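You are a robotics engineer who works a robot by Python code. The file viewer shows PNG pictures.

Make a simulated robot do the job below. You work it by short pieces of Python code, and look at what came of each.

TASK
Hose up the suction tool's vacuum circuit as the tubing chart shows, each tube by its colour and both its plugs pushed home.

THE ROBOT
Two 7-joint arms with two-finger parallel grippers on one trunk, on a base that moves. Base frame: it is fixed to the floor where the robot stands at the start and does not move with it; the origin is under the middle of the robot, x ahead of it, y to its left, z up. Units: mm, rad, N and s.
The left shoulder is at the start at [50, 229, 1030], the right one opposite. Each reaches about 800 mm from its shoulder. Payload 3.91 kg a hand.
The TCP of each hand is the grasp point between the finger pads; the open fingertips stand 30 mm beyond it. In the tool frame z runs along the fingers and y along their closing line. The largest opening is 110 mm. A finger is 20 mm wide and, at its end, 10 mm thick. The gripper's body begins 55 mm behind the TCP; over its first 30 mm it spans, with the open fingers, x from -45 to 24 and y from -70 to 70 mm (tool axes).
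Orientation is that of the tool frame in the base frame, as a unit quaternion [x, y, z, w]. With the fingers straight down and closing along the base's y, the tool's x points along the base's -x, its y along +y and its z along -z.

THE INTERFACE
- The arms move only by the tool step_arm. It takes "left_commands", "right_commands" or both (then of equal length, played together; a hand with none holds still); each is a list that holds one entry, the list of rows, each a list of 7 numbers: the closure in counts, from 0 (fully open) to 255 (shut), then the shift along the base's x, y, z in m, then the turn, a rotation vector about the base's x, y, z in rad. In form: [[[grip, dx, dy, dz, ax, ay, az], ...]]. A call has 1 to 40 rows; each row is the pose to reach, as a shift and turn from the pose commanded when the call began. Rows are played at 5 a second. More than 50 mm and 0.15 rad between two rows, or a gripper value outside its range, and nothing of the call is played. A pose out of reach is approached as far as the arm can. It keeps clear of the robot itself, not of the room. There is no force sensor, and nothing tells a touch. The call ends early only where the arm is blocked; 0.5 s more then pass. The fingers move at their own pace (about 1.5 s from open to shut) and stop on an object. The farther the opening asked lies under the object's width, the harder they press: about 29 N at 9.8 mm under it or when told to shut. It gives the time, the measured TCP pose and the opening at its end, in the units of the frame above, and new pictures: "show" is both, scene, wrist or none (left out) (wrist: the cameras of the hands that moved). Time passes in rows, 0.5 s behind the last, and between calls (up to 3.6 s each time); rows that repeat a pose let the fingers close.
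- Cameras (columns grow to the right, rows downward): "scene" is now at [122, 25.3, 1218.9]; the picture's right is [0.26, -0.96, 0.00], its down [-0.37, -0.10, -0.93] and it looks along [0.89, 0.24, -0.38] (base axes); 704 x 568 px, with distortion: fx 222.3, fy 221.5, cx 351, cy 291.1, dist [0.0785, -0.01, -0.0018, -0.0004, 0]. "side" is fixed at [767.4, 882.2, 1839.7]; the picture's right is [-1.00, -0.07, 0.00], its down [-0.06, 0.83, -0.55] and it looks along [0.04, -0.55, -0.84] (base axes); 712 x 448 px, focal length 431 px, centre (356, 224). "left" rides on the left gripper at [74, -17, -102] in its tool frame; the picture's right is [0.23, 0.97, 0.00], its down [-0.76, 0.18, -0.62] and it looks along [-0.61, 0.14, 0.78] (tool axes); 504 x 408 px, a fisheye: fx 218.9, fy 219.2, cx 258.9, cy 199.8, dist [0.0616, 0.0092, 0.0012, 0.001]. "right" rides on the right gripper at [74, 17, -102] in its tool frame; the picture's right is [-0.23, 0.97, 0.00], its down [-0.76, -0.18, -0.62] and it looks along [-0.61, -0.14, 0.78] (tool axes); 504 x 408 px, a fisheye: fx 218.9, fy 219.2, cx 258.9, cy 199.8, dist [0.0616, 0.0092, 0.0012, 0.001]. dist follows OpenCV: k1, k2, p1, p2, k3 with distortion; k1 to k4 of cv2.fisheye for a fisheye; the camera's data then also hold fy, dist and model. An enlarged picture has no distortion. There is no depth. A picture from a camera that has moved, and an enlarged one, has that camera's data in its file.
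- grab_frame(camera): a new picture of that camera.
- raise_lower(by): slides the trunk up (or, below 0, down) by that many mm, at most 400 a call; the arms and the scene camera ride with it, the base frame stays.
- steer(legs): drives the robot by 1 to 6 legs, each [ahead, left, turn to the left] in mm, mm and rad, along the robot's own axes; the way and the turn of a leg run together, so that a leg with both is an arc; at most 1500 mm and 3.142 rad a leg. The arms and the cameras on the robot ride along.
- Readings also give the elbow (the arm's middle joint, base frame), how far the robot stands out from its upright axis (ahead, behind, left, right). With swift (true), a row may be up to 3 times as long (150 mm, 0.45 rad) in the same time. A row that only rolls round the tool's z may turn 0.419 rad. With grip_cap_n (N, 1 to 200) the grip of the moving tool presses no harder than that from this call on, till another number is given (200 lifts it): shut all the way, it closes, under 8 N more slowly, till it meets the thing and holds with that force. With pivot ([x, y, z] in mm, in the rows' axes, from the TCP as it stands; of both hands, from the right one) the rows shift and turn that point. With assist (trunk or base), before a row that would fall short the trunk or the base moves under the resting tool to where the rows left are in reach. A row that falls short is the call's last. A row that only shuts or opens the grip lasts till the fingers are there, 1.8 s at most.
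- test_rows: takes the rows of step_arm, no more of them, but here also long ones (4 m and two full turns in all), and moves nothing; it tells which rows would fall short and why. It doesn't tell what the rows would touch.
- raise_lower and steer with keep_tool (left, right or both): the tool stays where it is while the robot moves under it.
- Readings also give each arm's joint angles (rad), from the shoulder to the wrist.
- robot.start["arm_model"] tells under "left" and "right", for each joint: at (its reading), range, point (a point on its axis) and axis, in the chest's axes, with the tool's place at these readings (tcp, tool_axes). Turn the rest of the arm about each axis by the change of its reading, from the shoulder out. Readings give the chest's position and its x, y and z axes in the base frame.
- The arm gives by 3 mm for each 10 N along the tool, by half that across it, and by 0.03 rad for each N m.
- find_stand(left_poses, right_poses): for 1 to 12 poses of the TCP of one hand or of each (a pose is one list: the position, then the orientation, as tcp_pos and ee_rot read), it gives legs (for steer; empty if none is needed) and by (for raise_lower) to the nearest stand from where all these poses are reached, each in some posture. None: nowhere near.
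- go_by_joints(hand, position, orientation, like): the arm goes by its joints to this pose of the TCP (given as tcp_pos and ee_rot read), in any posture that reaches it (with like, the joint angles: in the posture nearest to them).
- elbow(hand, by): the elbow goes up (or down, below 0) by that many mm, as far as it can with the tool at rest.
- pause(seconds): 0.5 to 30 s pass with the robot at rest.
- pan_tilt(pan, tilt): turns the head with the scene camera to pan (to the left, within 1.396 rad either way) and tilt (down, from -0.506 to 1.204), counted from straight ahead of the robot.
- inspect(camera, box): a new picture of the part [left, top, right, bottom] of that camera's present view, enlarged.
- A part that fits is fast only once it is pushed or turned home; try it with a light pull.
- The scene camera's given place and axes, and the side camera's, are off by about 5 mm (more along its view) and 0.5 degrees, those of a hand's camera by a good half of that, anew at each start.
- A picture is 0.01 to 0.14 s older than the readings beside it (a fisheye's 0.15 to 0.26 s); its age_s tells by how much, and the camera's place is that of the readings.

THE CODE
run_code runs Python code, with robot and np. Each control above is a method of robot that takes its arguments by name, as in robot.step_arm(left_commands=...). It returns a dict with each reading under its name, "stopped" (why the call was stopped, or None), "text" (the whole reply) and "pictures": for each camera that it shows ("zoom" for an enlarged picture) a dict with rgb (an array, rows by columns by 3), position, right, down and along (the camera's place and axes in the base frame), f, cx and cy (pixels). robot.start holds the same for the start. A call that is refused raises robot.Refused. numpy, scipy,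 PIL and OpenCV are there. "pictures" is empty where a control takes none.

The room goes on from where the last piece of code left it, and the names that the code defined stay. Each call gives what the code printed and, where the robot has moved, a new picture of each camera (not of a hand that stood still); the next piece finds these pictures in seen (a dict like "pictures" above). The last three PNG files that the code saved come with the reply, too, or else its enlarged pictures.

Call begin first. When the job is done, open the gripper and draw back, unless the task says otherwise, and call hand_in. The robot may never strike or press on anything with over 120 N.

Request:
begin()

```text
The code runs in /workdir/runs/start0.
clock: 0.0
left_tcp_pos: [492.3, 256.2, 1134.2]
left_ee_rot: [-0.001, 1.0, 0.001, 0.0]
left_finger_gap: 109.9
left_joint angles: [2.229, 0.62, -1.7, 1.164, -1.162, 2.011, -2.538]
left_elbow: [259.8, 392.5, 1188.3]
right_tcp_pos: [452.1, -69.0, 1163.4]
right_ee_rot: [0.0, 1.0, 0.0, 0.0]
right_finger_gap: 109.8
right_joint angles: [2.225, 0.244, -1.527, 1.11, -1.052, 2.011, -2.145]
right_elbow: [293.6, -288.1, 1216.3]
trunk travel left (down, up): [-250.0, 253.0]
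robot x, y, heading: [-1.6, 3.1, -0.004]
stands out: [540.0, 295.0, 457.0, 348.0]
chest position: [0.1, 0.2, 1029.9]
chest axes: [[1.0, 0.0, 0.0], [0.0, 1.0, 0.0], [0.0, 0.0, 1.0]]
head pan, tilt: [0.267, 0.389]
at 0 s; pictures: scene, right, left, side
```

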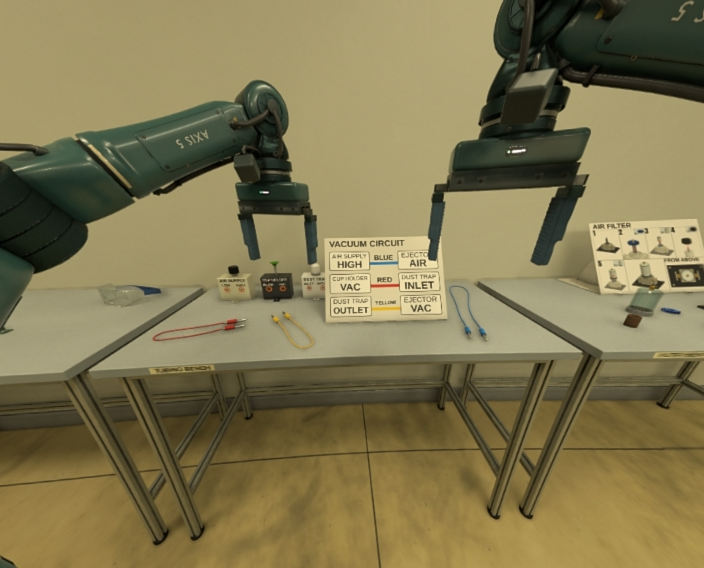

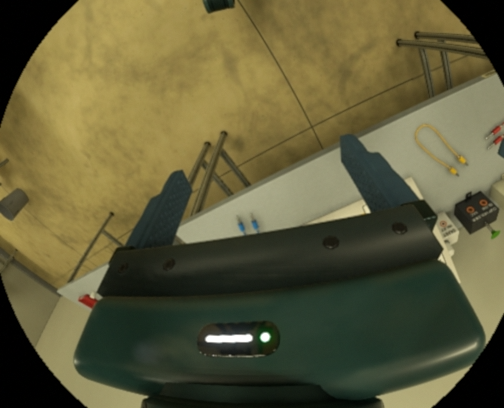

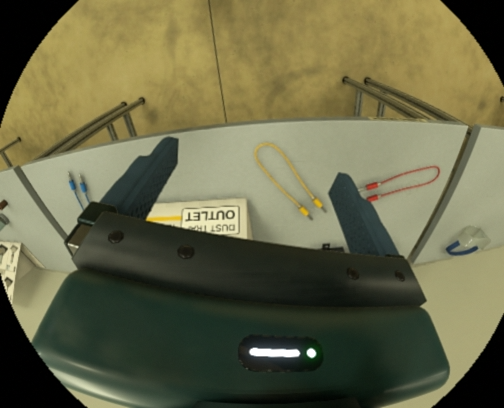

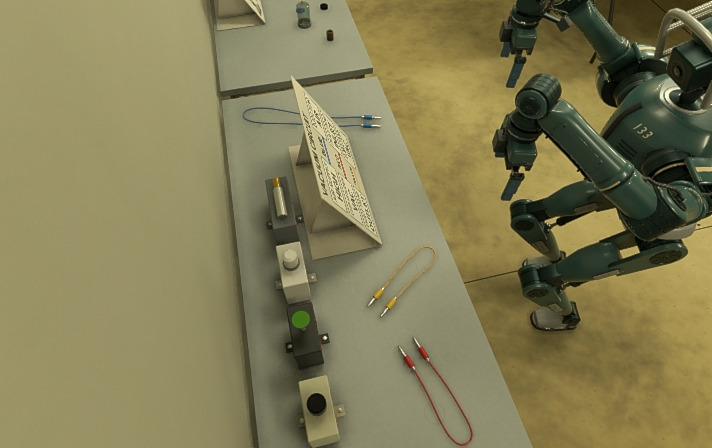

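```python
import json
print(robot.start.keys())
print(robot.start['arm_model'])
r=robot.inspect(camera='scene', box=[200,220,460,340])
r=robot.inspect(camera='scene', box=[140,250,340,380])
r=robot.inspect(camera='side', box=[220,60,460,300])
for k,v in robot.start['pictures'].items(): print(k,{a:b for a,b in v.items() if a!='rgb'})
print(r['text'])
```

```text
dict_keys(['stopped', 'text', 'clock', 'left_tcp_pos', 'left_ee_rot', 'left_finger_gap', 'left_joint angles', 'left_elbow', 'right_tcp_pos', 'right_ee_rot', 'right_finger_gap', 'right_joint angles', 'right_elbow', 'trunk travel left (down, up)', 'robot x, y, heading', 'stands out', 'chest position', 'chest axes', 'head pan, tilt', 'pictures', 'arm_model'])
{'left': {'at': [2.22791, 0.61889, -1.70047, 1.16448, -1.16256, 2.00992, -2.53823], 'range': [[-1.15192, 2.96706], [-0.40143, 2.56563], [-2.56563, 2.56563], [0.03491, 2.51327], [-2.86234, 2.86234], [-2.00713, 2.00713], [-3.00197, 3.00197]], 'point': [[50.0, 164.6, 0.0], [50.0, 229.0, 0.0], [110.0, 283.0, 46.3], [260.6, 392.7, 159.2], [339.8, 360.5, 207.2], [492.0, 255.9, 294.0], [492.0, 255.9, 239.0]], 'axis': [[0.0, -1.0, 0.0], [-0.6109, 0.0, 0.7917], [-0.6449, -0.5801, -0.4976], [0.5463, 0.1054, -0.8309], [-0.7458, 0.5126, -0.4254], [0.5667, 0.824, -0.0006], [0.0001, 0.0006, 1.0]], 'slides': [False, False, False, False, False, False, False], 'tcp': [491.9, 255.8, 104.0], 'tool_axes': [[-1.0, -0.001, 0.0001], [-0.001, 1.0, -0.0006], [-0.0001, -0.0006, -1.0]]}, 'right': {'at': [2.22529, 0.24417, -1.52786, 1.10916, -1.05261, 2.00992, -2.14431], 'range': [[-1.15192, 2.96706], [-0.40143, 2.56563], [-2.56563, 2.56563], [0.03491, 2.51327], [-2.86234, 2.86234], [-2.00713, 2.00713], [-3.00197, 3.00197]], 'point': [[50.0, -164.6, 0.0], [50.0, -229.0, 0.0], [121.6, -251.5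, 54.9], [291.9, -284.6, 186.8], [351.4, -224.6, 236.5], [451.6, -69.5, 323.3], [451.6, -69.5, 268.3]], 'axis': [[0.0, -1.0, 0.0], [0.6088, 0.0, -0.7933], [0.7698, -0.2418, 0.5908], [-0.6165, -0.0416, 0.7863], [0.4911, 0.7603, 0.4253], [-0.84, 0.5425, 0.0], [0.0, 0.0001, -1.0]], 'slides': [False, False, False, False, False, False, False], 'tcp': [451.6, -69.4, 133.3], 'tool_axes': [[-1.0, 0.0, 0.0], [0.0, 1.0, 0.0001], [0.0, 0.0001, -1.0]]}}
scene {'position': array([ 122. ,   25.3, 1218.9]), 'right': array([ 0.2639, -0.9645,  0.    ]), 'down': array([-0.3662, -0.1002, -0.9251]), 'along': array([ 0.8923,  0.2441, -0.3796]), 'f': 222.3, 'cx': 351.0, 'cy': 291.1, 'fy': 221.5, 'dist': array([ 0.0785, -0.01  , -0.0018, -0.0004,  0.    ]), 'model': 'radial', 'age_s': 0.086}
right {'position': array([ 378.2,  -53.6, 1268. ]), 'right': array([ 2.267e-01,  9.739e-01, -2.000e-04]), 'down': array([ 0.7612, -0.177 ,  0.6238]), 'along': array([ 0.6075, -0.1416, -0.7816]), 'f': 218.9, 'cx': 258.9, 'cy': 199.8, 'fy': 219.2, 'dist': array([0.0616, 0.0092, 0.0012, 0.001 ]), 'model': 'fisheye', 'age_s': 0.241}
left {'position': array([ 418.1,  237.8, 1237.5]), 'right': array([-0.2282,  0.9736,  0.001 ]), 'down': array([0.7618, 0.1779, 0.6229]), 'along': array([ 0.6063,  0.1429, -0.7823]), 'f': 218.9, 'cx': 258.9, 'cy': 199.8, 'fy': 219.2, 'dist': array([0.0616, 0.0092, 0.0012, 0.001 ]), 'model': 'fisheye', 'age_s': 0.187}
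side {'position': array([ 767.4,  882.2, 1839.7]), 'right': array([-0.9975, -0.0701,  0.    ]), 'down': array([-0.0586,  0.8344, -0.548 ]), 'along': array([ 0.0384, -0.5467, -0.8365]), 'f': 430.9, 'cx': 356.0, 'cy': 224.0, 'age_s': 0.092}
1.87 times; it has an f, cx and cy of its own
at 0 s; pictures: 002_zoom.png, 003_zoom.png, 004_zoom.png
```

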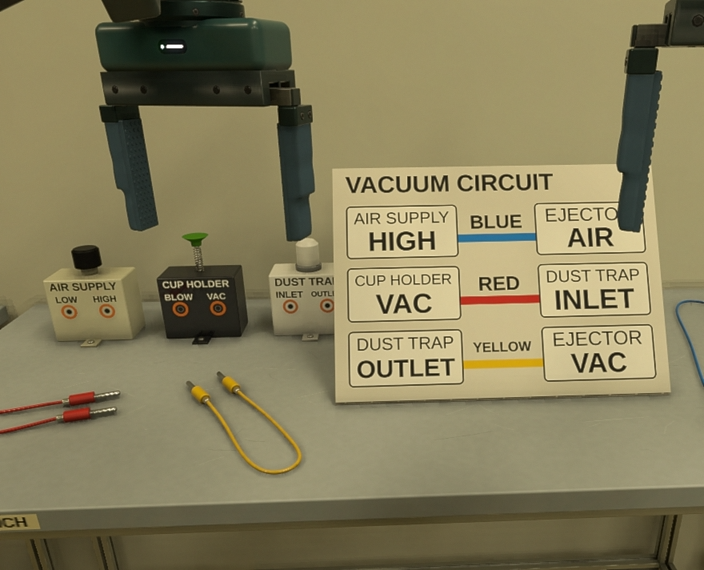

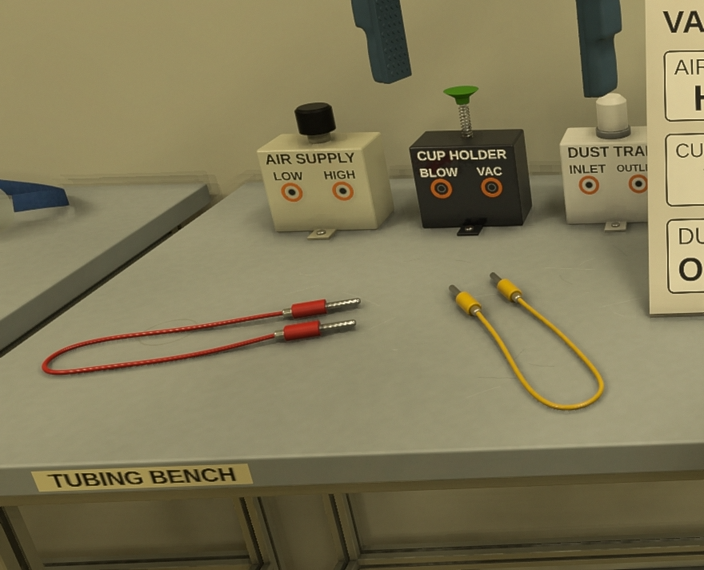

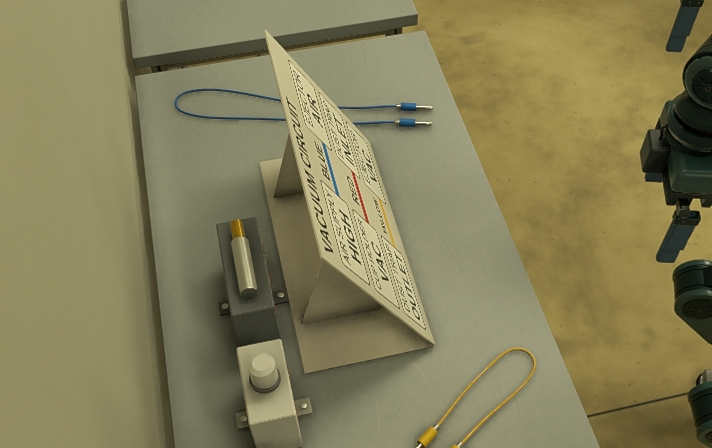

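```python
import cv2
from PIL import Image
from scipy.spatial.transform import Rotation as Rot
np.set_printoptions(precision=3,suppress=True,linewidth=160)
def camK(c): return np.array([[c['f'],0,c['cx']],[0,c.get('fy',c['f']),c['cy']],[0,0,1.]])
def camR(c):
    R=np.array([c['right'],c['down'],c['along']]).T
    U,S,Vt=np.linalg.svd(R); return U@Vt
def ray(c,uv):
    p=np.array(uv,float).reshape(1,1,2)
    m=c.get('model')
    if m=='fisheye': q=cv2.fisheye.undistortPoints(p,camK(c),np.array(c['dist'],float)).ravel()
    elif m=='radial': q=cv2.undistortPointsIter(p,camK(c),np.array(c['dist'],float),None,None,(3,100,1e-9)).ravel()
    else: q=np.array([(uv[0]-c['cx'])/c['f'],(uv[1]-c['cy'])/c.get('fy',c['f'])])
    d=camR(c)@np.array([q[0],q[1],1.]); return np.array(c['position'],float),d/np.linalg.norm(d)
def proj(c,P):
    P=np.atleast_2d(np.array(P,float)); Q=(P-c['position'])@camR(c)
    m=c.get('model')
    if m=='fisheye':
        r=np.hypot(Q[:,0],Q[:,1])+1e-12; th=np.arctan2(r,Q[:,2]); k=c['dist']
        td=th*(1+k[0]*th**2+k[1]*th**4+k[2]*th**6+k[3]*th**8)
        return np.stack([c['cx']+c['f']*td*Q[:,0]/r,c['cy']+c['fy']*td*Q[:,1]/r],1)
    if m=='radial': return cv2.projectPoints(Q.reshape(-1,1,3),np.zeros(3),np.zeros(3),camK(c),np.array(c['dist'],float))[0].reshape(-1,2)
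    return np.stack([c['cx']+c['f']*Q[:,0]/Q[:,2],c['cy']+c.get('fy',c['f'])*Q[:,1]/Q[:,2]],1)
def tri(*obs):
    A=np.zeros((3,3));b=np.zeros(3);rs=[ray(c,uv) for c,uv in obs]
    for o,d in rs:
        M=np.eye(3)-np.outer(d,d);A+=M;b+=M@o
    P=np.linalg.solve(A,b)
    return P,[round(float(np.linalg.norm(np.cross(P-o,d))),1) for o,d in rs]
def onz(c,uv,z):
    o,d=ray(c,uv); return o+d*(z-o[2])/d[2]
def save(img,name,scale=1):
    im=Image.fromarray(np.ascontiguousarray(img))
    if scale!=1: im=im.resize((int(im.width*scale),int(im.height*scale)),Image.LANCZOS)
    im.save(name)
def zoom(cam,box):
    return robot.inspect(camera=cam,box=[int(round(b)) for b in box])['pictures']['zoom']
S0=robot.start['pictures']
for nm,a,b in [('red plug1',(229,321),(422,351)),('red plug2',(229,327),(408,361)),('yel1',(276,319),(391,303)),('yel2',(286,315),(378,295)),('blue1',(467,330),(367,126)),('blue2',(482,331),(367,117)),('chart BL',(326,322),(381,245)),('chart TL',(324,238),(321,198)),('cup',(274,263),(301,319)),('knob',(233,266),(316,404))]:
    print(nm,*tri((S0['scene'],a),(S0['side'],b)))
z1=zoom('side',[250,160,370,290]); z2=zoom('side',[260,270,440,448]); z3=zoom('side',[270,130,400,270])
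```

```text
red plug1 [636.847 573.639 850.792] [0.1, 0.1]
red plug2 [659.836 593.272 815.026] [7.4, 7.4]
yel1 [709.957 454.286 835.175] [0.3, 0.3]
yel2 [743.133 435.521 836.059] [0.4, 0.4]
blue1 [ 804.924 -162.119  835.327] [1.9, 1.9]
blue2 [ 807.23  -202.568  837.352] [2.3, 2.3]
chart BL [741.798 284.594 829.924] [0.9, 0.9]
chart TL [ 881.492  332.601 1091.685] [0.8, 0.8]
cup [903.978 564.77  976.591] [1.8, 1.8]
knob [855.806 723.759 962.53 ] [1.0, 1.0]
at 0 s; pictures: 005_zoom.png, 006_zoom.png, 007_zoom.png
```

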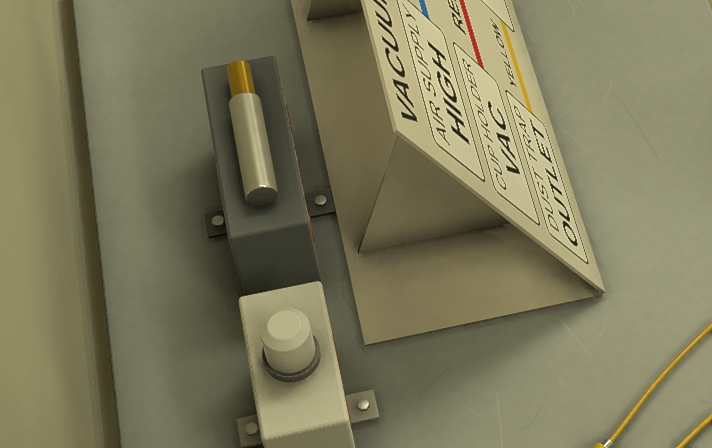

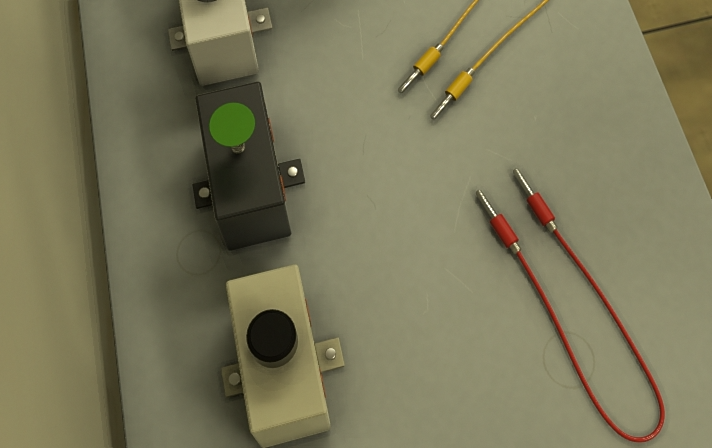

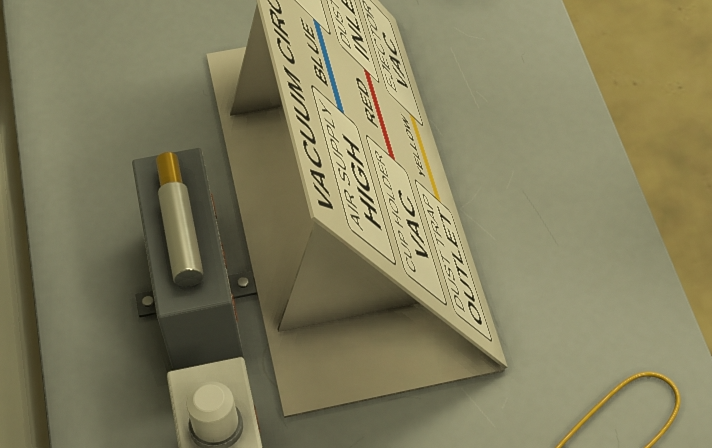

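```python
ZT=828.
c=S0['side']
for nm,uv in [('tbl front far',(375,76)),('tbl front near',(535,447)),('tbl back far',(222,100)),('tbl back near',(259,447))]:
    print(nm,onz(c,uv,ZT))
for nm,uv in [('base back L',(366,344)),('base front L',(604,293)),('gusset back',(360,252)),('gusset front',(507,227)),('ej screw f',(320,201)),('ej screw b',(217,220)),('dt screw f',(363,405)),('dt screw b',(252,428))]:
    print(nm,onz(z1,uv,ZT+2))
for nm,uv in [('base back R',(207,54)),('gus2 back',(231,114)),('gus1 back',(279,330))]:
    print(nm,onz(z3,uv,ZT+2))
for nm,uv in [('cup f',(292,172)),('cup b',(204,192)),('air f',(331,354)),('air b',(235,379)),('dt f',(261,20)),('dt b',(179,36))]:
    print(nm,onz(z2,uv,ZT+2))
c=S0['scene']
for nm,uv in [('tbl FL',(88,371)),('tbl FR',(584,353)),('tbl BR',(470,280)),('tbl BL',(217,287)),('chart BR',(448,319))]:
    print(nm,onz(c,uv,ZT))
def plan(c,z,x0,x1,y0,y1,s=1.,R=np.eye(2),o=np.zeros(2)):
    xs=np.arange(x1,x0,-1/s); ys=np.arange(y1,y0,-1/s)
    X,Y=np.meshgrid(xs,ys,indexing='ij')
    XY=np.stack([X.ravel(),Y.ravel()],1)@R.T+o
    P=np.c_[XY,np.full(X.size,z)]
    uv=proj(c,P).reshape(*X.shape,2).astype(np.float32)
    return cv2.remap(c['rgb'],uv[...,0],uv[...,1],cv2.INTER_CUBIC)
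save(plan(S0['side'],ZT,400,1200,-400,900,0.9),'plan.png')
```

```text
tbl front far [ 790.118 -423.081  828.   ]
tbl front near [400.398 752.173 828.   ]
tbl back far [1312.163 -258.026  828.   ]
tbl back near [977.519 792.718 828.   ]
base back L [919.995 343.792 830.   ]
base front L [738.653 285.39  830.   ]
gusset back [935.227 261.022 830.   ]
gusset front [819.392 228.929 830.   ]
ej screw f [974.208 214.326 830.   ]
ej screw b [1055.115  238.686  830.   ]
dt screw f [915.758 395.614 830.   ]
dt screw b [995.841 420.225 830.   ]
base back R [1048.165  -54.563  830.   ]
gus2 back [1013.      21.229  830.   ]
gus1 back [935.859 261.111 830.   ]
cup f [865.72  553.036 830.   ]
cup b [946.012 577.842 830.   ]
air f [814.317 710.531 830.   ]
air b [894.582 736.17  830.   ]
dt f [915.044 396.859 830.   ]
dt b [996.185 420.629 830.   ]
tbl FL [395.419 741.033 828.   ]
tbl FR [ 783.691 -431.769  828.   ]
tbl BR [1346.708 -274.797  828.   ]
tbl BL [921.782 898.656 828.   ]
chart BR [ 880.579 -119.472  828.   ]
at 0 s; pictures: plan.png
```

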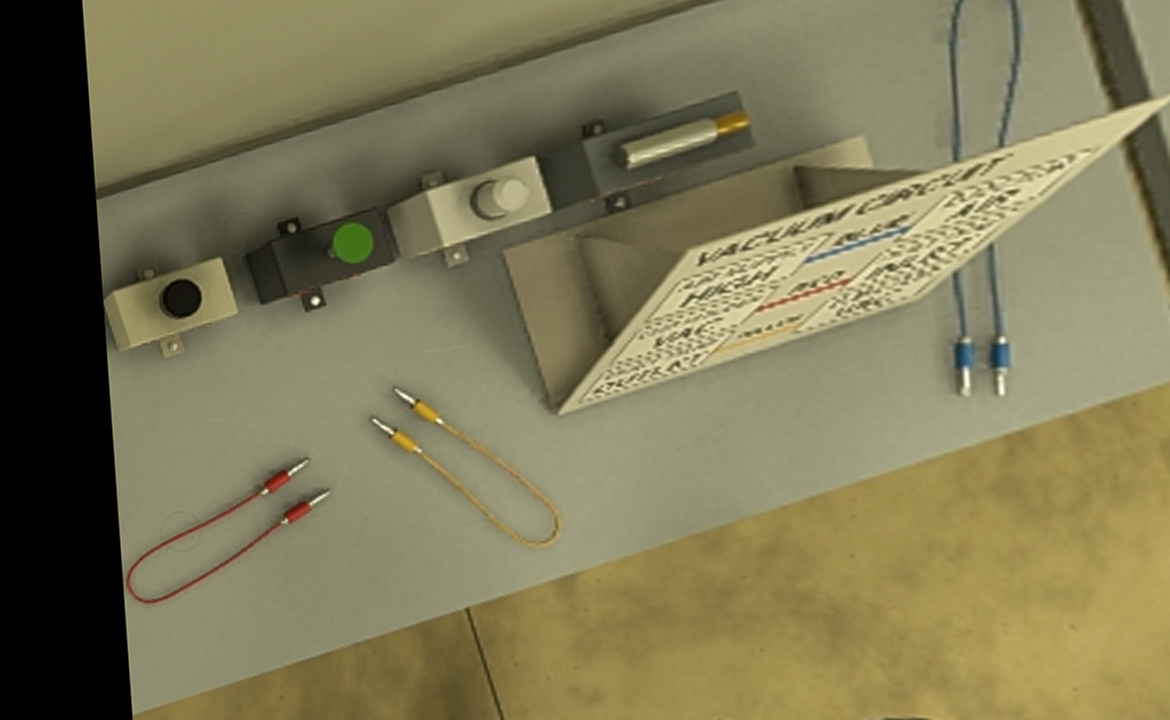

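```python
TH=0.312
RT=Rot.from_rotvec([0,0,TH]).as_matrix()
def W(p): return RT@np.array(p,float)      # table->base
def T(p): return np.array(p,float)@RT      # base->table
last={k:v for k,v in robot.start.items()}
def upd(r):
    for k,v in r.items():
        if k not in('pictures',): last[k]=v
    if r.get('stopped'): print('STOPPED:',r['stopped'])
    return r
def pose(h): return T(last[h+'_tcp_pos']), RT.T@Rot.from_quat(last[h+'_ee_rot']).as_matrix()
def st():
    for h in('left','right'):
        p,R=pose(h); print(h,p.round(1),'z',R[:,2].round(3),'y',R[:,1].round(3),'gap',last[h+'_finger_gap'],'q',np.round(last[h+'_joint angles'],2),'elb',T(last[h+'_elbow']).round())
    print('chest',T(last['chest position']).round(1),'hd',round(np.arctan2(last['chest axes'][0][1],last['chest axes'][0][0]),4),'out',last['stands out'],'t',last['clock'])
upd(robot.raise_lower(by=100))
r=upd(robot.steer(legs=[[0,0,TH],[280,-165,0]]))
print(r['text'])
r=upd(robot.pan_tilt(pan=0,tilt=0.6))
st()
```

```text
clock: 5.3
left_tcp_pos: [712.5, 327.5, 1233.5]
left_ee_rot: [-0.155, 0.988, 0.0, 0.0]
left_finger_gap: 109.9
left_joint angles: [2.229, 0.618, -1.7, 1.162, -1.164, 2.012, -2.539]
left_elbow: [451.0, 385.8, 1286.9]
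right_tcp_pos: [773.0, 4.9, 1262.6]
right_ee_rot: [-0.156, 0.988, 0.001, -0.001]
right_finger_gap: 109.8
right_joint angles: [2.227, 0.243, -1.529, 1.105, -1.052, 2.012, -2.147]
right_elbow: [687.4, -250.0, 1315.1]
trunk travel left (down, up): [-349.0, 154.0]
robot x, y, heading: [318.6, -65.0, 0.315]
stands out: [540.0, 295.0, 457.0, 348.0]
chest position: [322.0, -66.5, 1130.2]
chest axes: [[0.9518, 0.3068, -0.0004], [-0.3068, 0.9518, 0.0003], [0.0004, -0.0001, 1.0]]
head pan, tilt: [0.267, 0.389]
left [ 778.6   93.  1233.6] z [ 0.  0. -1.] y [0.001 1.    0.   ] gap 109.9 q [ 2.23  0.62 -1.7   1.16 -1.16  2.01 -2.54] elb [ 548.  229. 1287.]
right [ 737.3 -232.6 1262.8] z [-0.002  0.002 -1.   ] y [-0.001  1.     0.002] gap 109.8 q [ 2.23  0.24 -1.53  1.1  -1.05  2.01 -2.15] elb [ 575. -446. 1315.]
chest [ 286.1 -162.2 1130.2] hd 0.3119 out [540.0, 295.0, 457.0, 348.0] t 6.4
at 6 s; pictures: scene, right, left, side
```

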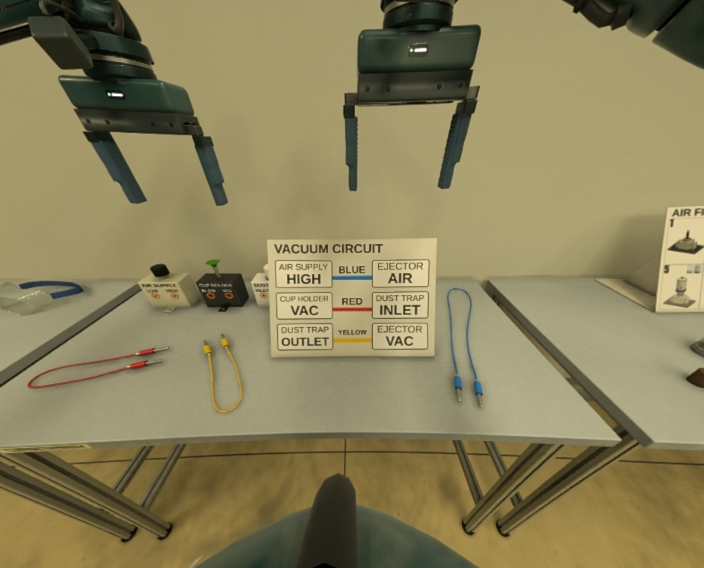

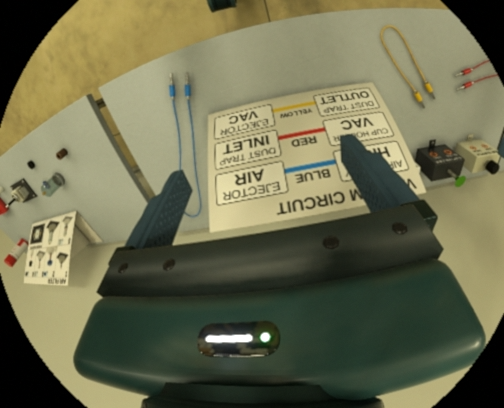

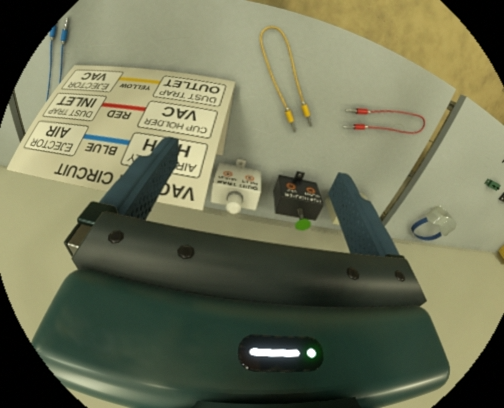

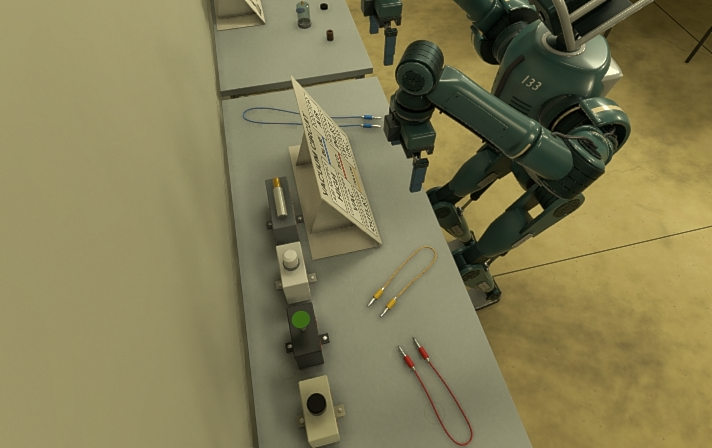

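```python
AM=robot.start['arm_model']
def fk(h,q,chest=None):
    m=AM[h]; R=np.eye(3); t=np.zeros(3); pts=[]
    for i in range(7):
        p=np.array(m['point'][i]); a=np.array(m['axis'][i]); a=a/np.linalg.norm(a)
        pts.append(R@p+t)
        Ri=Rot.from_rotvec(a*(q[i]-m['at'][i])).as_matrix()
        t=R@(p-Ri@p)+t; R=R@Ri
    return R@np.array(m['tcp'])+t, R@np.array(m['tool_axes']).T, np.array(pts)
def Rz(a): return Rot.from_rotvec([0,0,a]).as_matrix()
def Ry(a): return Rot.from_rotvec([0,a,0]).as_matrix()
def Rx(a): return Rot.from_rotvec([a,0,0]).as_matrix()
RD=np.diag([-1.,1,-1])
def Rg(yaw=0,tilt=0):  # degrees; yaw of the nose direction in table frame; fingers lean toward the nose
    return Rz(np.radians(yaw))@Ry(-np.radians(tilt))@RD
GRIP={'left':0,'right':0}
CMD={h:pose(h) for h in GRIP}
def g_of(mm): return float(np.clip(255*(1-mm/110),0,255))
def mkrows(h,way,step=25,astep=0.1,n=None,grip=None):
    p0,R0=CMD[h]; rows=[]; pa,Ra=p0,R0; g=GRIP[h] if grip is None else grip
    for pb,Rb in way:
        pb=np.array(pb,float); Rb=Ra if Rb is None else Rb
        rv=Rot.from_matrix(Rb@Ra.T).as_rotvec()
        k=n or max(1,int(np.ceil(np.linalg.norm(pb-pa)/step)),int(np.ceil(np.linalg.norm(rv)/astep)))
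        for i in range(1,k+1):
            p=pa+(pb-pa)*i/k; R=Rot.from_rotvec(rv*i/k).as_matrix()@Ra
            rows.append([g,*(W(p-p0)/1000),*W(Rot.from_matrix(R@R0.T).as_rotvec())])
        pa,Ra=pb,Rb
    return [[float(x) for x in r] for r in rows],(pa,Ra)
def sync(h=None):
    for k in ([h] if h else GRIP): CMD[k]=pose(k)
def err(h):
    p,R=pose(h); return p-CMD[h][0], Rot.from_matrix(R@CMD[h][1].T).as_rotvec()
def move(h,p=None,R=None,way=None,step=25,astep=0.1,grip=None,show=None,hold=0,quiet=False,**kw):
    if way is None: way=[(CMD[h][0] if p is None else p,R)]
    rows,end=mkrows(h,way,step,astep,grip=grip); rows+=[rows[-1]]*hold
    assert len(rows)<=40,len(rows)
    if show: kw['show']=show
    r=upd(robot.step_arm(**{h+'_commands':[rows]},**kw))
    if grip is not None: GRIP[h]=grip
    CMD[h]=end; e,a=err(h)
    if not quiet or r['stopped']: print(h,'at',pose(h)[0].round(1),'err',e.round(1),a.round(3),'gap',last[h+'_finger_gap'],'q',np.round(last[h+'_joint angles'],2))
    if r['stopped'] or np.linalg.norm(e)>8 or np.linalg.norm(a)>0.06:
        print(r['text']); sync(h); raise RuntimeError('short')
    return r
def test(h,way):
    rows,_=mkrows(h,way,step=45,astep=0.14); r=robot.test_rows(**{h+'_commands':[rows]}); return r['text']
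def grip(h,mm,**kw): return move(h,grip=g_of(mm),hold=1,**kw)
for h in GRIP:
    p,R,pts=fk(h,last[h+'_joint angles']); print(p+T(last['chest position']),pose(h)[0])
za=zoom('scene',[430,350,510,420]); zb=zoom('scene',[250,220,460,380]); zc=zoom('left',[200,140,330,235])
print({a:b for a,b in za.items() if a!='rgb'})
```

```text
[ 778.148   94.19  1235.153] [ 778.632   92.978 1233.6  ]
[ 737.75  -231.815 1264.347] [ 737.28  -232.649 1262.8  ]
{'position': array([ 437.2,  -29.7, 1298.1]), 'right': array([ 0.308, -0.951,  0.   ]), 'down': array([-0.536, -0.174, -0.826]), 'along': array([ 0.786,  0.255, -0.564]), 'f': 1847.2, 'cx': -603.5, 'cy': -475.3, 'age_s': 0.085}
at 6 s; pictures: 012_zoom.png, 013_zoom.png, 014_zoom.png
```

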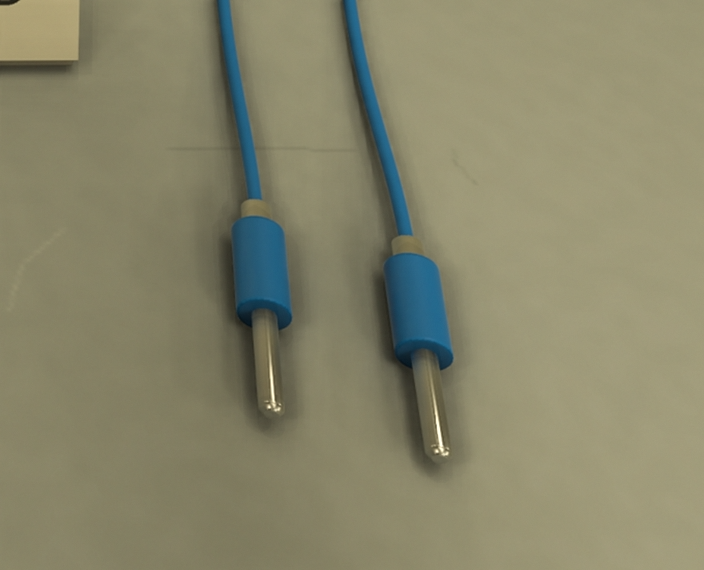

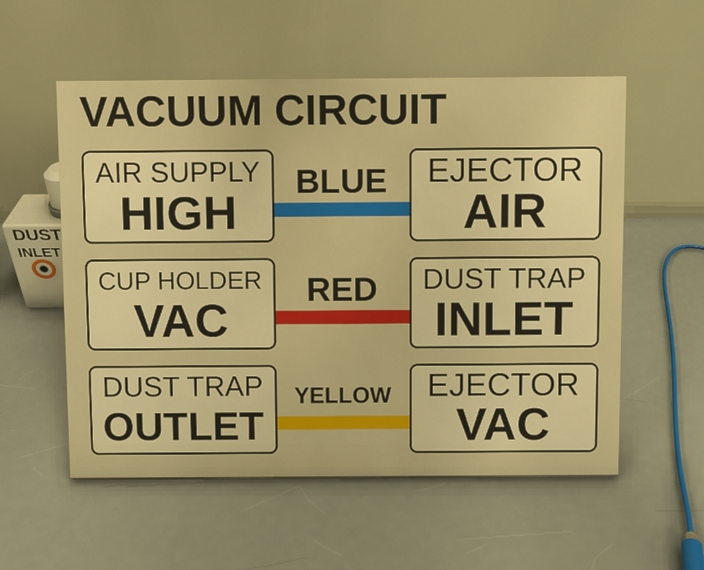

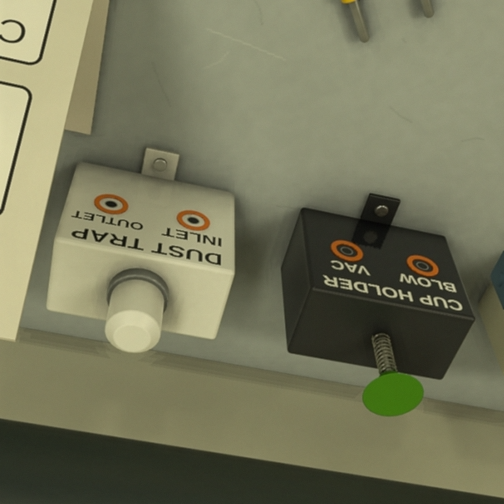

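```python
print('TL',T(tri((zb,(56.5,81)),(z1,(396,131)))[0]),tri((zb,(56.5,81)),(z1,(396,131)))[1])
print('BL',T(tri((zb,(71,477)),(z1,(605,292)))[0]))
REF_side=robot.grab_frame(camera='side')['pictures']['side']
REF_sz=zoom('side',[240,60,440,280])
zr=zoom('right',[160,60,260,245])
zs=zoom('side',[270,60,340,110])
print(T(onz(zb,(71,477),ZT+3)),T(onz(zb,(618,474),ZT+3)))
for nm,uv in [('brown',(330,40)),('bottle',(304,26)),('tbl2 FL',(373,68)),('tbl2 BL',(220,91)),('chart2 FL',(265,24)),('chart2 BL',(217,30))]:
    print(nm,T(onz(REF_side,uv,ZT)))
```

```text
TL [ 939.288   45.044 1090.054] [0.9, 0.9]
BL [789.896  43.604 829.809]
[789.417  42.747 831.   ] [ 792.82  -376.566  831.   ]
brown [ 735.456 -896.072  828.   ]
bottle [  817.474 -1012.425   828.   ]
tbl2 FL [ 617.305 -690.781  828.   ]
tbl2 BL [1172.987 -697.237  828.   ]
chart2 FL [  967.779 -1063.715   828.   ]
chart2 BL [ 1158.533 -1068.507   828.   ]
at 6 s; pictures: 016_zoom.png, 017_zoom.png, 018_zoom.png
```

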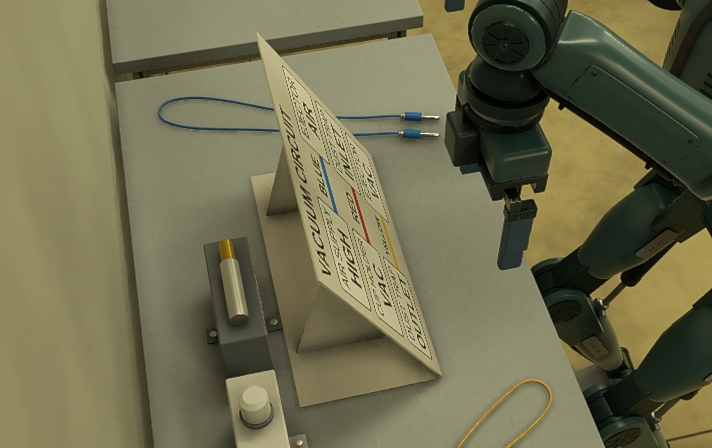

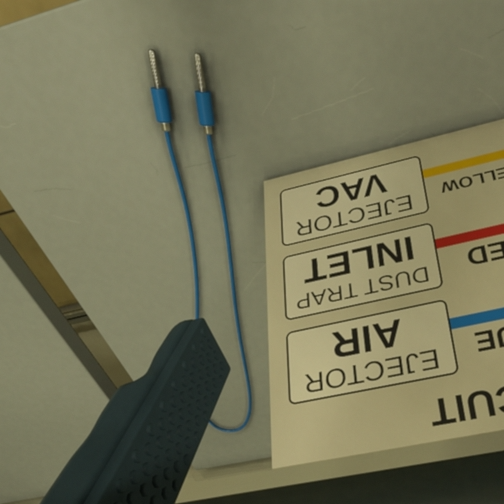

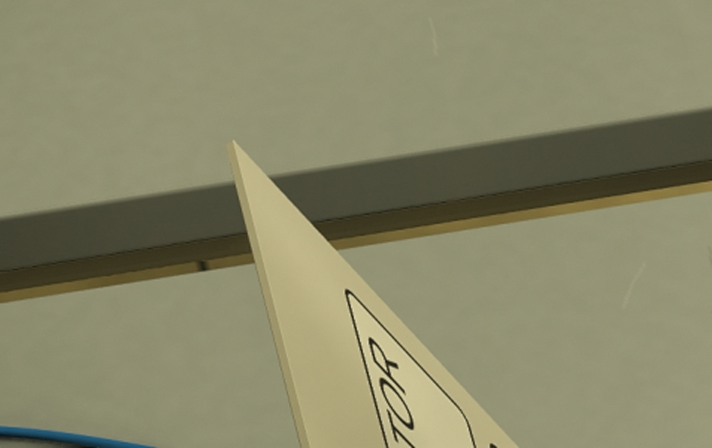

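```python
from scipy.optimize import least_squares
def ik(h,p,R,chest,q0=None,n=12,seed=0):
    rng=np.random.default_rng(seed); lo,hi=np.array(AM[h]['range']).T; out=[]
    for k in range(n):
        qs=np.clip(q0,lo+.01,hi-.01) if (q0 is not None and k==0) else lo+(hi-lo)*rng.uniform(.1,.9,7)
        def f(q):
            pp,RR,_=fk(h,q)
            return np.r_[(pp+chest-p),300*Rot.from_matrix(RR@R.T).as_rotvec(),0.6*((q-(lo+hi)/2)/((hi-lo)/2))**3]
        s=least_squares(f,qs,bounds=(lo,hi),max_nfev=80)
        if np.linalg.norm(s.fun[:6])<1:
            q=s.x; out.append((round(float(np.min(np.minimum(q-lo,hi-q))),2),q.round(2),(fk(h,q)[2][3]+chest).round()))
    out.sort(key=lambda t:-t[0]); return out
nB=np.array([-np.cos(np.radians(30)),0,.5]); dB=np.array([-.5,0,-np.cos(np.radians(30))])
def Rchart(phi,s,sg):
    z=np.cos(np.radians(phi))*dB+np.sin(np.radians(phi))*np.array([0,s,0]); y=sg*nB
    return np.array([np.cross(y,z),y,z]).T
PC=np.array([941,-166,1089.])+12*dB
for phi in (20,35,45):
  for sg in (1,-1):
    for ch in ([420,-162,1230],[420,-250,1270]):
        R=Rchart(phi,1,sg); o=ik('right',PC,R,np.array(ch),last['right_joint angles'],n=5)
        print(phi,sg,ch,'x',R[:,0].round(2),o[:1])
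print(zoom('side',[480,130,712,380])['f'])
```

```text
20 1 [420, -162, 1230] x [-0.17 -0.94 -0.3 ] [(0.36, array([ 1.68,  0.1 , -1.82,  0.8 , -0.73,  1.64,  2.33]), array([ 779., -403., 1258.]))]
20 1 [420, -250, 1270] x [-0.17 -0.94 -0.3 ] [(0.14, array([ 1.51, -0.26, -1.62,  0.33, -0.97,  1.72,  2.28]), array([ 764., -380., 1252.]))]
20 -1 [420, -162, 1230] x [0.17 0.94 0.3 ] [(0.34, array([ 1.64,  0.11, -1.73,  0.81, -0.82,  1.67, -0.78]), array([ 780., -405., 1248.]))]
20 -1 [420, -250, 1270] x [0.17 0.94 0.3 ] [(0.14, array([ 1.51, -0.26, -1.59,  0.33, -1.  ,  1.72, -0.86]), array([ 764., -381., 1251.]))]
35 1 [420, -162, 1230] x [-0.29 -0.82 -0.5 ] [(0.58, array([ 1.63,  0.27, -1.76,  0.99, -0.64,  1.43,  2.34]), array([ 774., -455., 1245.]))]
35 1 [420, -250, 1270] x [-0.29 -0.82 -0.5 ] [(0.41, array([ 1.51,  0.01, -1.68,  0.75, -0.75,  1.4 ,  2.36]), array([ 779., -461., 1248.]))]
35 -1 [420, -162, 1230] x [0.29 0.82 0.5 ] [(0.54, array([ 1.57,  0.28, -1.63,  0.99, -0.76,  1.47, -0.75]), array([ 774., -457., 1228.]))]
35 -1 [420, -250, 1270] x [0.29 0.82 0.5 ] [(0.41, array([ 1.46,  0.01, -1.55,  0.75, -0.88,  1.44, -0.74]), array([ 778., -462., 1235.]))]
45 1 [420, -162, 1230] x [-0.35 -0.71 -0.61] [(0.68, array([ 1.58,  0.37, -1.72,  1.1 , -0.57,  1.29,  2.32]), array([ 767., -484., 1231.]))]
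45 1 [420, -250, 1270] x [-0.35 -0.71 -0.61] [(0.52, array([ 1.49,  0.12, -1.7 ,  0.9 , -0.63,  1.22,  2.33]), array([ 779., -496., 1242.]))]
45 -1 [420, -162, 1230] x [0.35 0.71 0.61] [(0.7, array([ 1.55,  0.37, -1.66,  1.1 , -0.63,  1.3 , -0.8 ]), array([ 766., -485., 1222.]))]
45 -1 [420, -250, 1270] x [0.35 0.71 0.61] [(0.52, array([ 1.38,  0.12, -1.47,  0.9 , -0.87,  1.29, -0.73]), array([ 775., -497., 1214.]))]
772.1
at 6 s; pictures: 019_zoom.png
```

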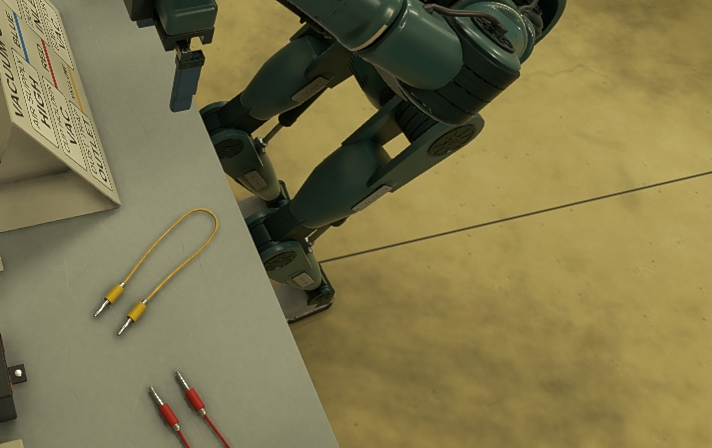

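```python
def lift(by,**kw):
    r=upd(robot.raise_lower(by=by,**kw)); sync(); return r
def drive(legs,**kw):
    r=upd(robot.steer(legs=legs,**kw)); sync(); return r
lift(100); drive([[100,0,0]]); st()
RC=Rchart(35,1,-1)
pre=PC-90*RC[:,2]
print(test('right',[(pre+[0,0,60],RC),(pre,RC),(PC,RC),(PC+[-40,0,60],RC)]))
```

```text
left [ 878.1   92.4 1333.4] z [-0.002  0.    -1.   ] y [0.001 1.    0.   ] gap 109.9 q [ 2.23  0.62 -1.7   1.16 -1.16  2.01 -2.54] elb [ 647.  230. 1386.]
right [ 837.4 -233.1 1363.9] z [ 0.  0. -1.] y [0.003 1.    0.   ] gap 109.8 q [ 2.23  0.24 -1.53  1.1  -1.05  2.01 -2.15] elb [ 676. -447. 1417.]
chest [ 385.6 -163.  1228.6] hd 0.3095 out [539.0, 295.0, 457.0, 348.0] t 9.9
right hand would fall short: row 9, 10, 11, 12, 13, 14, 15, 16 (row 9: joint 3, 6 at its end (1 is at the shoulder); short by 9.0 mm and 0.07 rad; another posture of the arm reaches the last pose; with assist the robot looks for a place from which the rows are in reach)
at 10 s; pictures: scene, right, left, side
```

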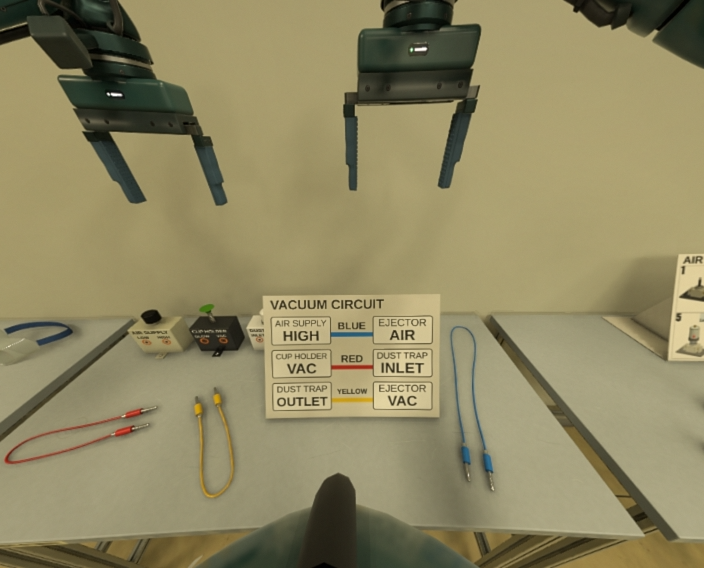

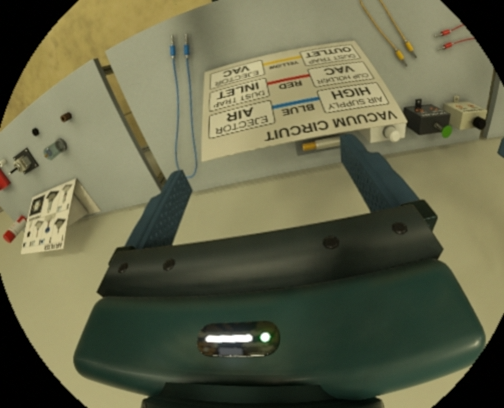

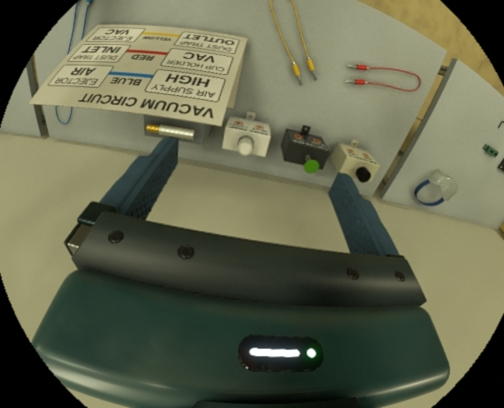

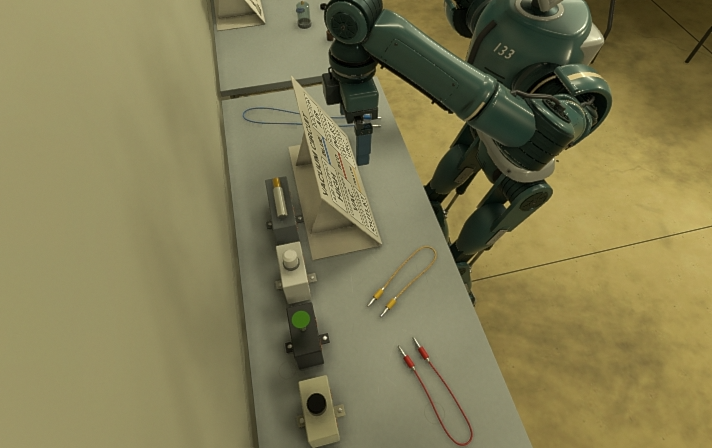

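```python
Rm=Rx(np.radians(35))@Rg(-90,0)
print(Rm.round(2))
way=[([850,-240,1230],Rx(np.radians(20))@Rg(-30,0)),([880,-230,1190],Rm),(pre,RC)]
t=test('right',way+[(PC,RC),(PC+[-40,0,50],RC)]); print(t)
```

```text
[[-0.    1.    0.  ]
 [ 0.82  0.    0.57]
 [ 0.57  0.   -0.82]]
right hand would fall short: row 17 (row 17: the arm is stretched; short by 8.0 mm and 0.035 rad; another posture of the arm reaches the last pose; with assist the robot looks for a place from which the rows are in reach)
at 10 s; pictures: scene, side
```

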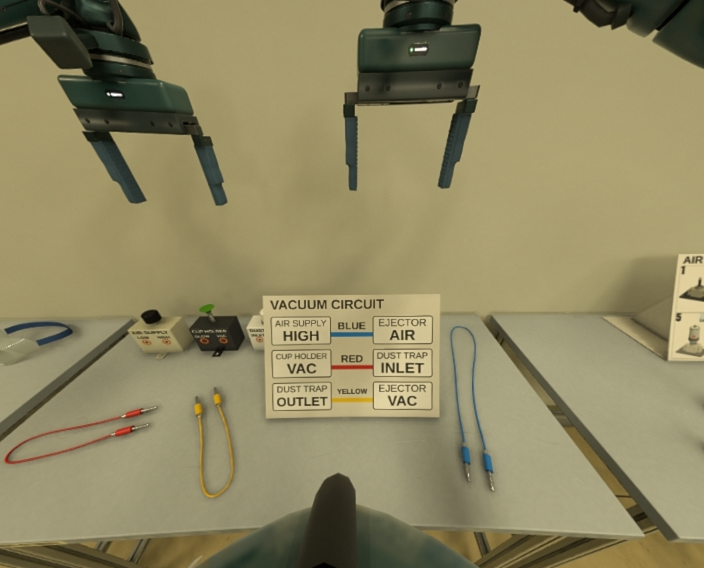

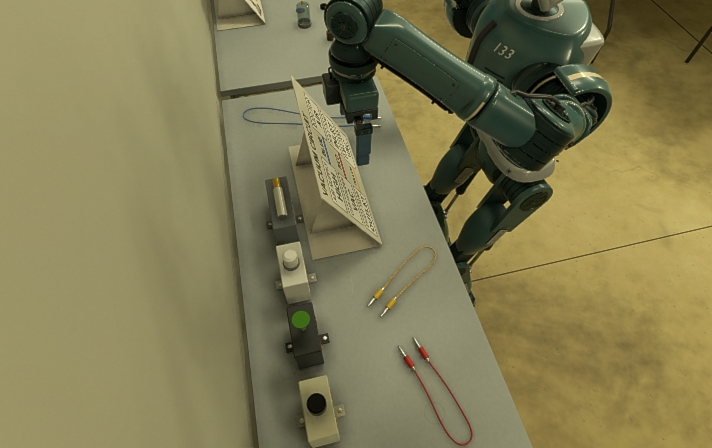

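```python
drive([[35,0,0]])
pre=PC-75*RC[:,2]
way=[([860,-240,1230],Rx(np.radians(20))@Rg(-30,0)),([890,-230,1190],Rm),(pre,RC)]
t=test('right',way+[(PC,RC),(PC+[-40,0,50],RC)]); print(t)
if 'short' not in t:
    move('right',way=way,grip=g_of(60))
st()
```

```text
every row is in reach
right at [ 965.8 -211.6 1133. ] err [ 0.1 -2.6  1.2] [-0.    -0.004 -0.001] gap 59.8 q [ 1.7   0.26 -1.74  0.79 -0.61  1.64 -0.86]
left [ 912.8   92.9 1334.8] z [-0.002  0.    -1.   ] y [0.001 1.    0.   ] gap 109.9 q [ 2.23  0.62 -1.7   1.16 -1.16  2.01 -2.54] elb [ 684.  231. 1390.]
right [ 965.8 -211.6 1133. ] z [-0.407  0.574 -0.711] y [ 0.868 -0.001 -0.497] gap 59.8 q [ 1.7   0.26 -1.74  0.79 -0.61  1.64 -0.86] elb [ 770. -451. 1266.]
chest [ 420.7 -163.1 1228.2] hd 0.3096 out [677.0, 295.0, 457.0, 355.0] t 16.6
at 17 s; pictures: scene, right, left, side
```

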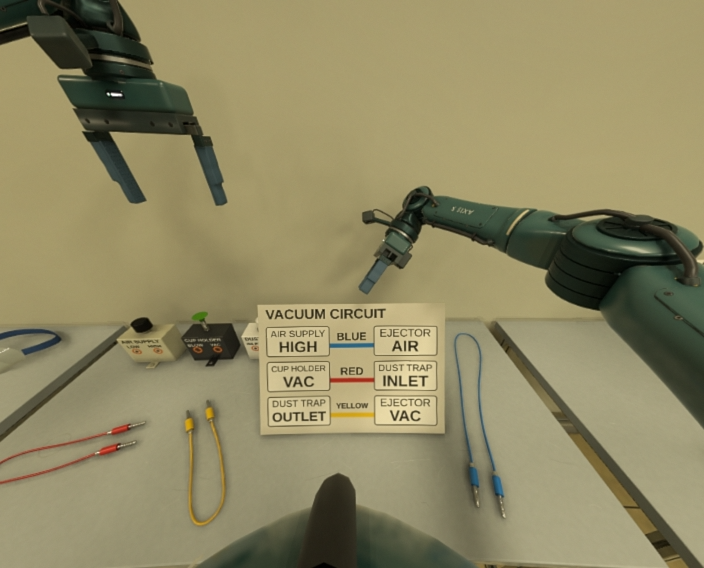

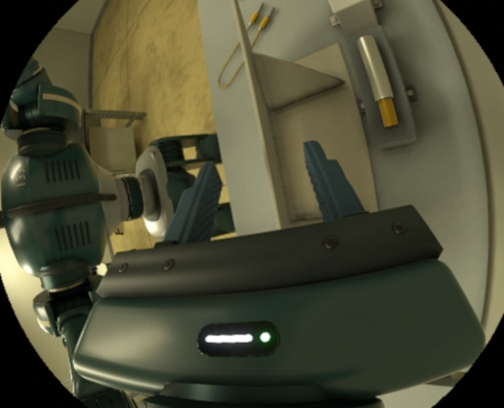

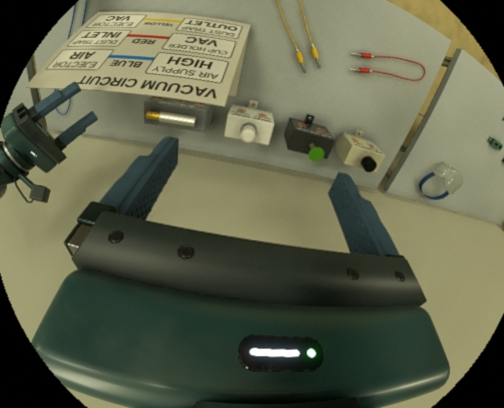

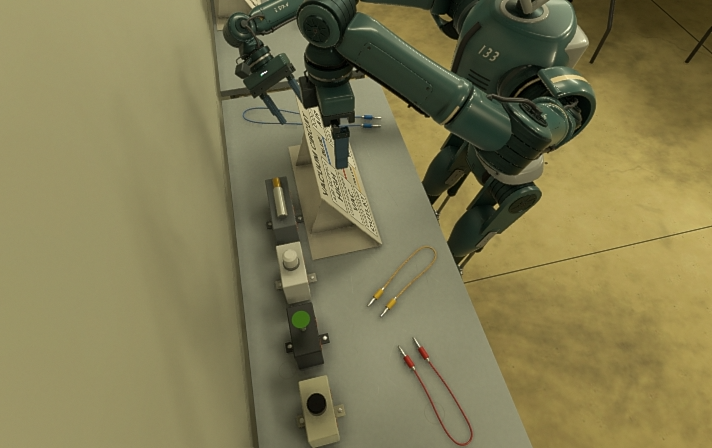

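```python
def overlay(c,pts,name,scale=2,lines=()):
    im=cv2.resize(c['rgb'],None,fx=scale,fy=scale,interpolation=cv2.INTER_CUBIC)
    for P in pts:
        u=(proj(c,W(P))[0]+.5)*scale-.5
        cv2.drawMarker(im,(int(round(u[0])),int(round(u[1]))),(255,0,255),cv2.MARKER_CROSS,9,1)
    save(im,name)
zr=zoom('right',[170,40,380,250])
overlay(zr,[[941,v,1089] for v in range(-200,50,20)]+[[791,v,830] for v in range(-200,50,40)],'o.png')
```

```text
at 17 s; pictures: o.png
```

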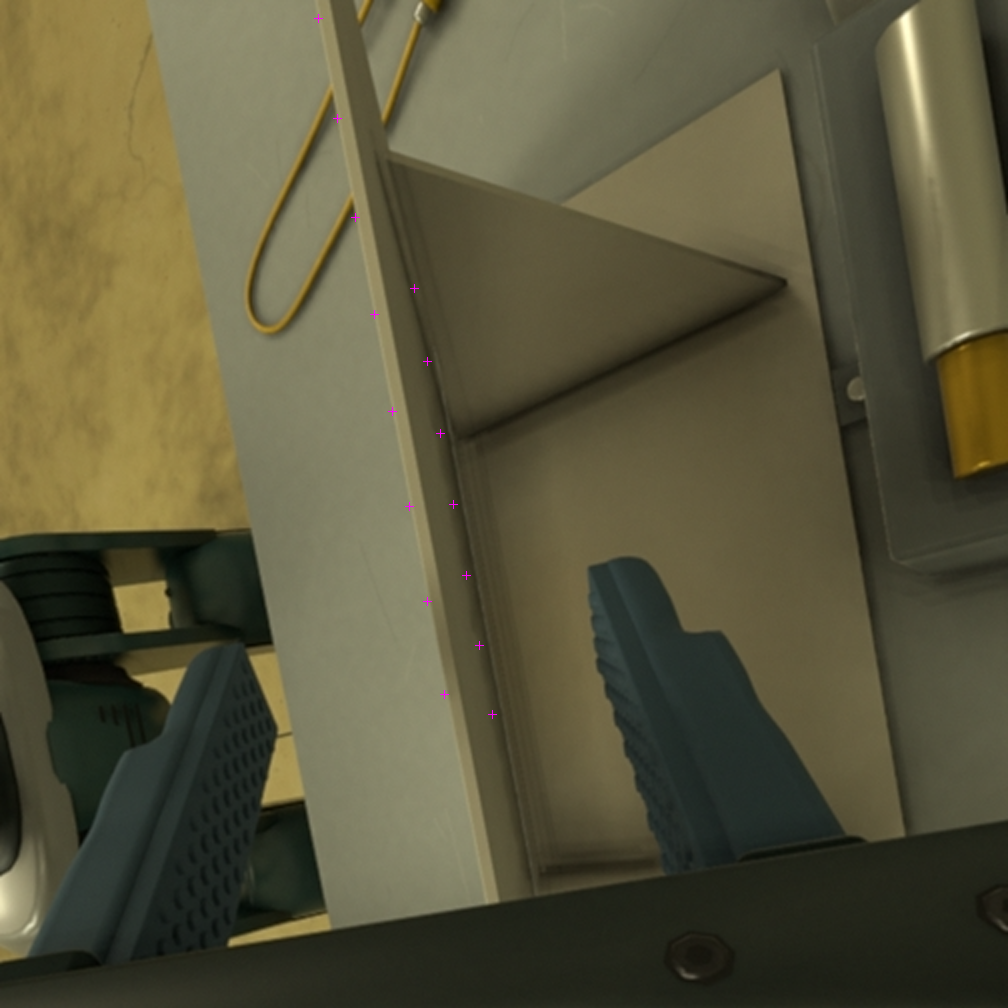

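```python
PG=PC-1.0*nB
move('right',PG,RC,step=15,hold=2)
move('right',grip=g_of(14),hold=2)
move('right',grip=255,hold=3)
CH_grasp=pose('right')
move('right',PG+[-3,0,15],RC,step=3,hold=1)
z=zoom('side',[240,60,440,280])
```

```text
right at [ 934.2 -164.7 1079.1] err [-1.6  1.3  1. ] [-0.001 -0.004  0.004] gap 59.8 q [ 1.63  0.27 -1.75  1.   -0.65  1.43 -0.79]
right at [ 934.8 -165.9 1079. ] err [-1.   0.1  0.9] [ 0.001 -0.002  0.003] gap 14.7 q [ 1.63  0.27 -1.75  1.   -0.65  1.43 -0.79]
right at [ 934.9 -165.8 1078.7] err [-0.9  0.2  0.6] [-0.002 -0.007 -0.002] gap 2.8 q [ 1.63  0.27 -1.75  1.   -0.65  1.43 -0.79]
right at [ 932.9 -164.6 1091.9] err [ 0.   1.4 -1.2] [-0.002 -0.007 -0.002] gap 2.8 q [ 1.65  0.27 -1.74  1.01 -0.64  1.44 -0.77]
at 23 s; pictures: scene, right, side, 035_zoom.png
```

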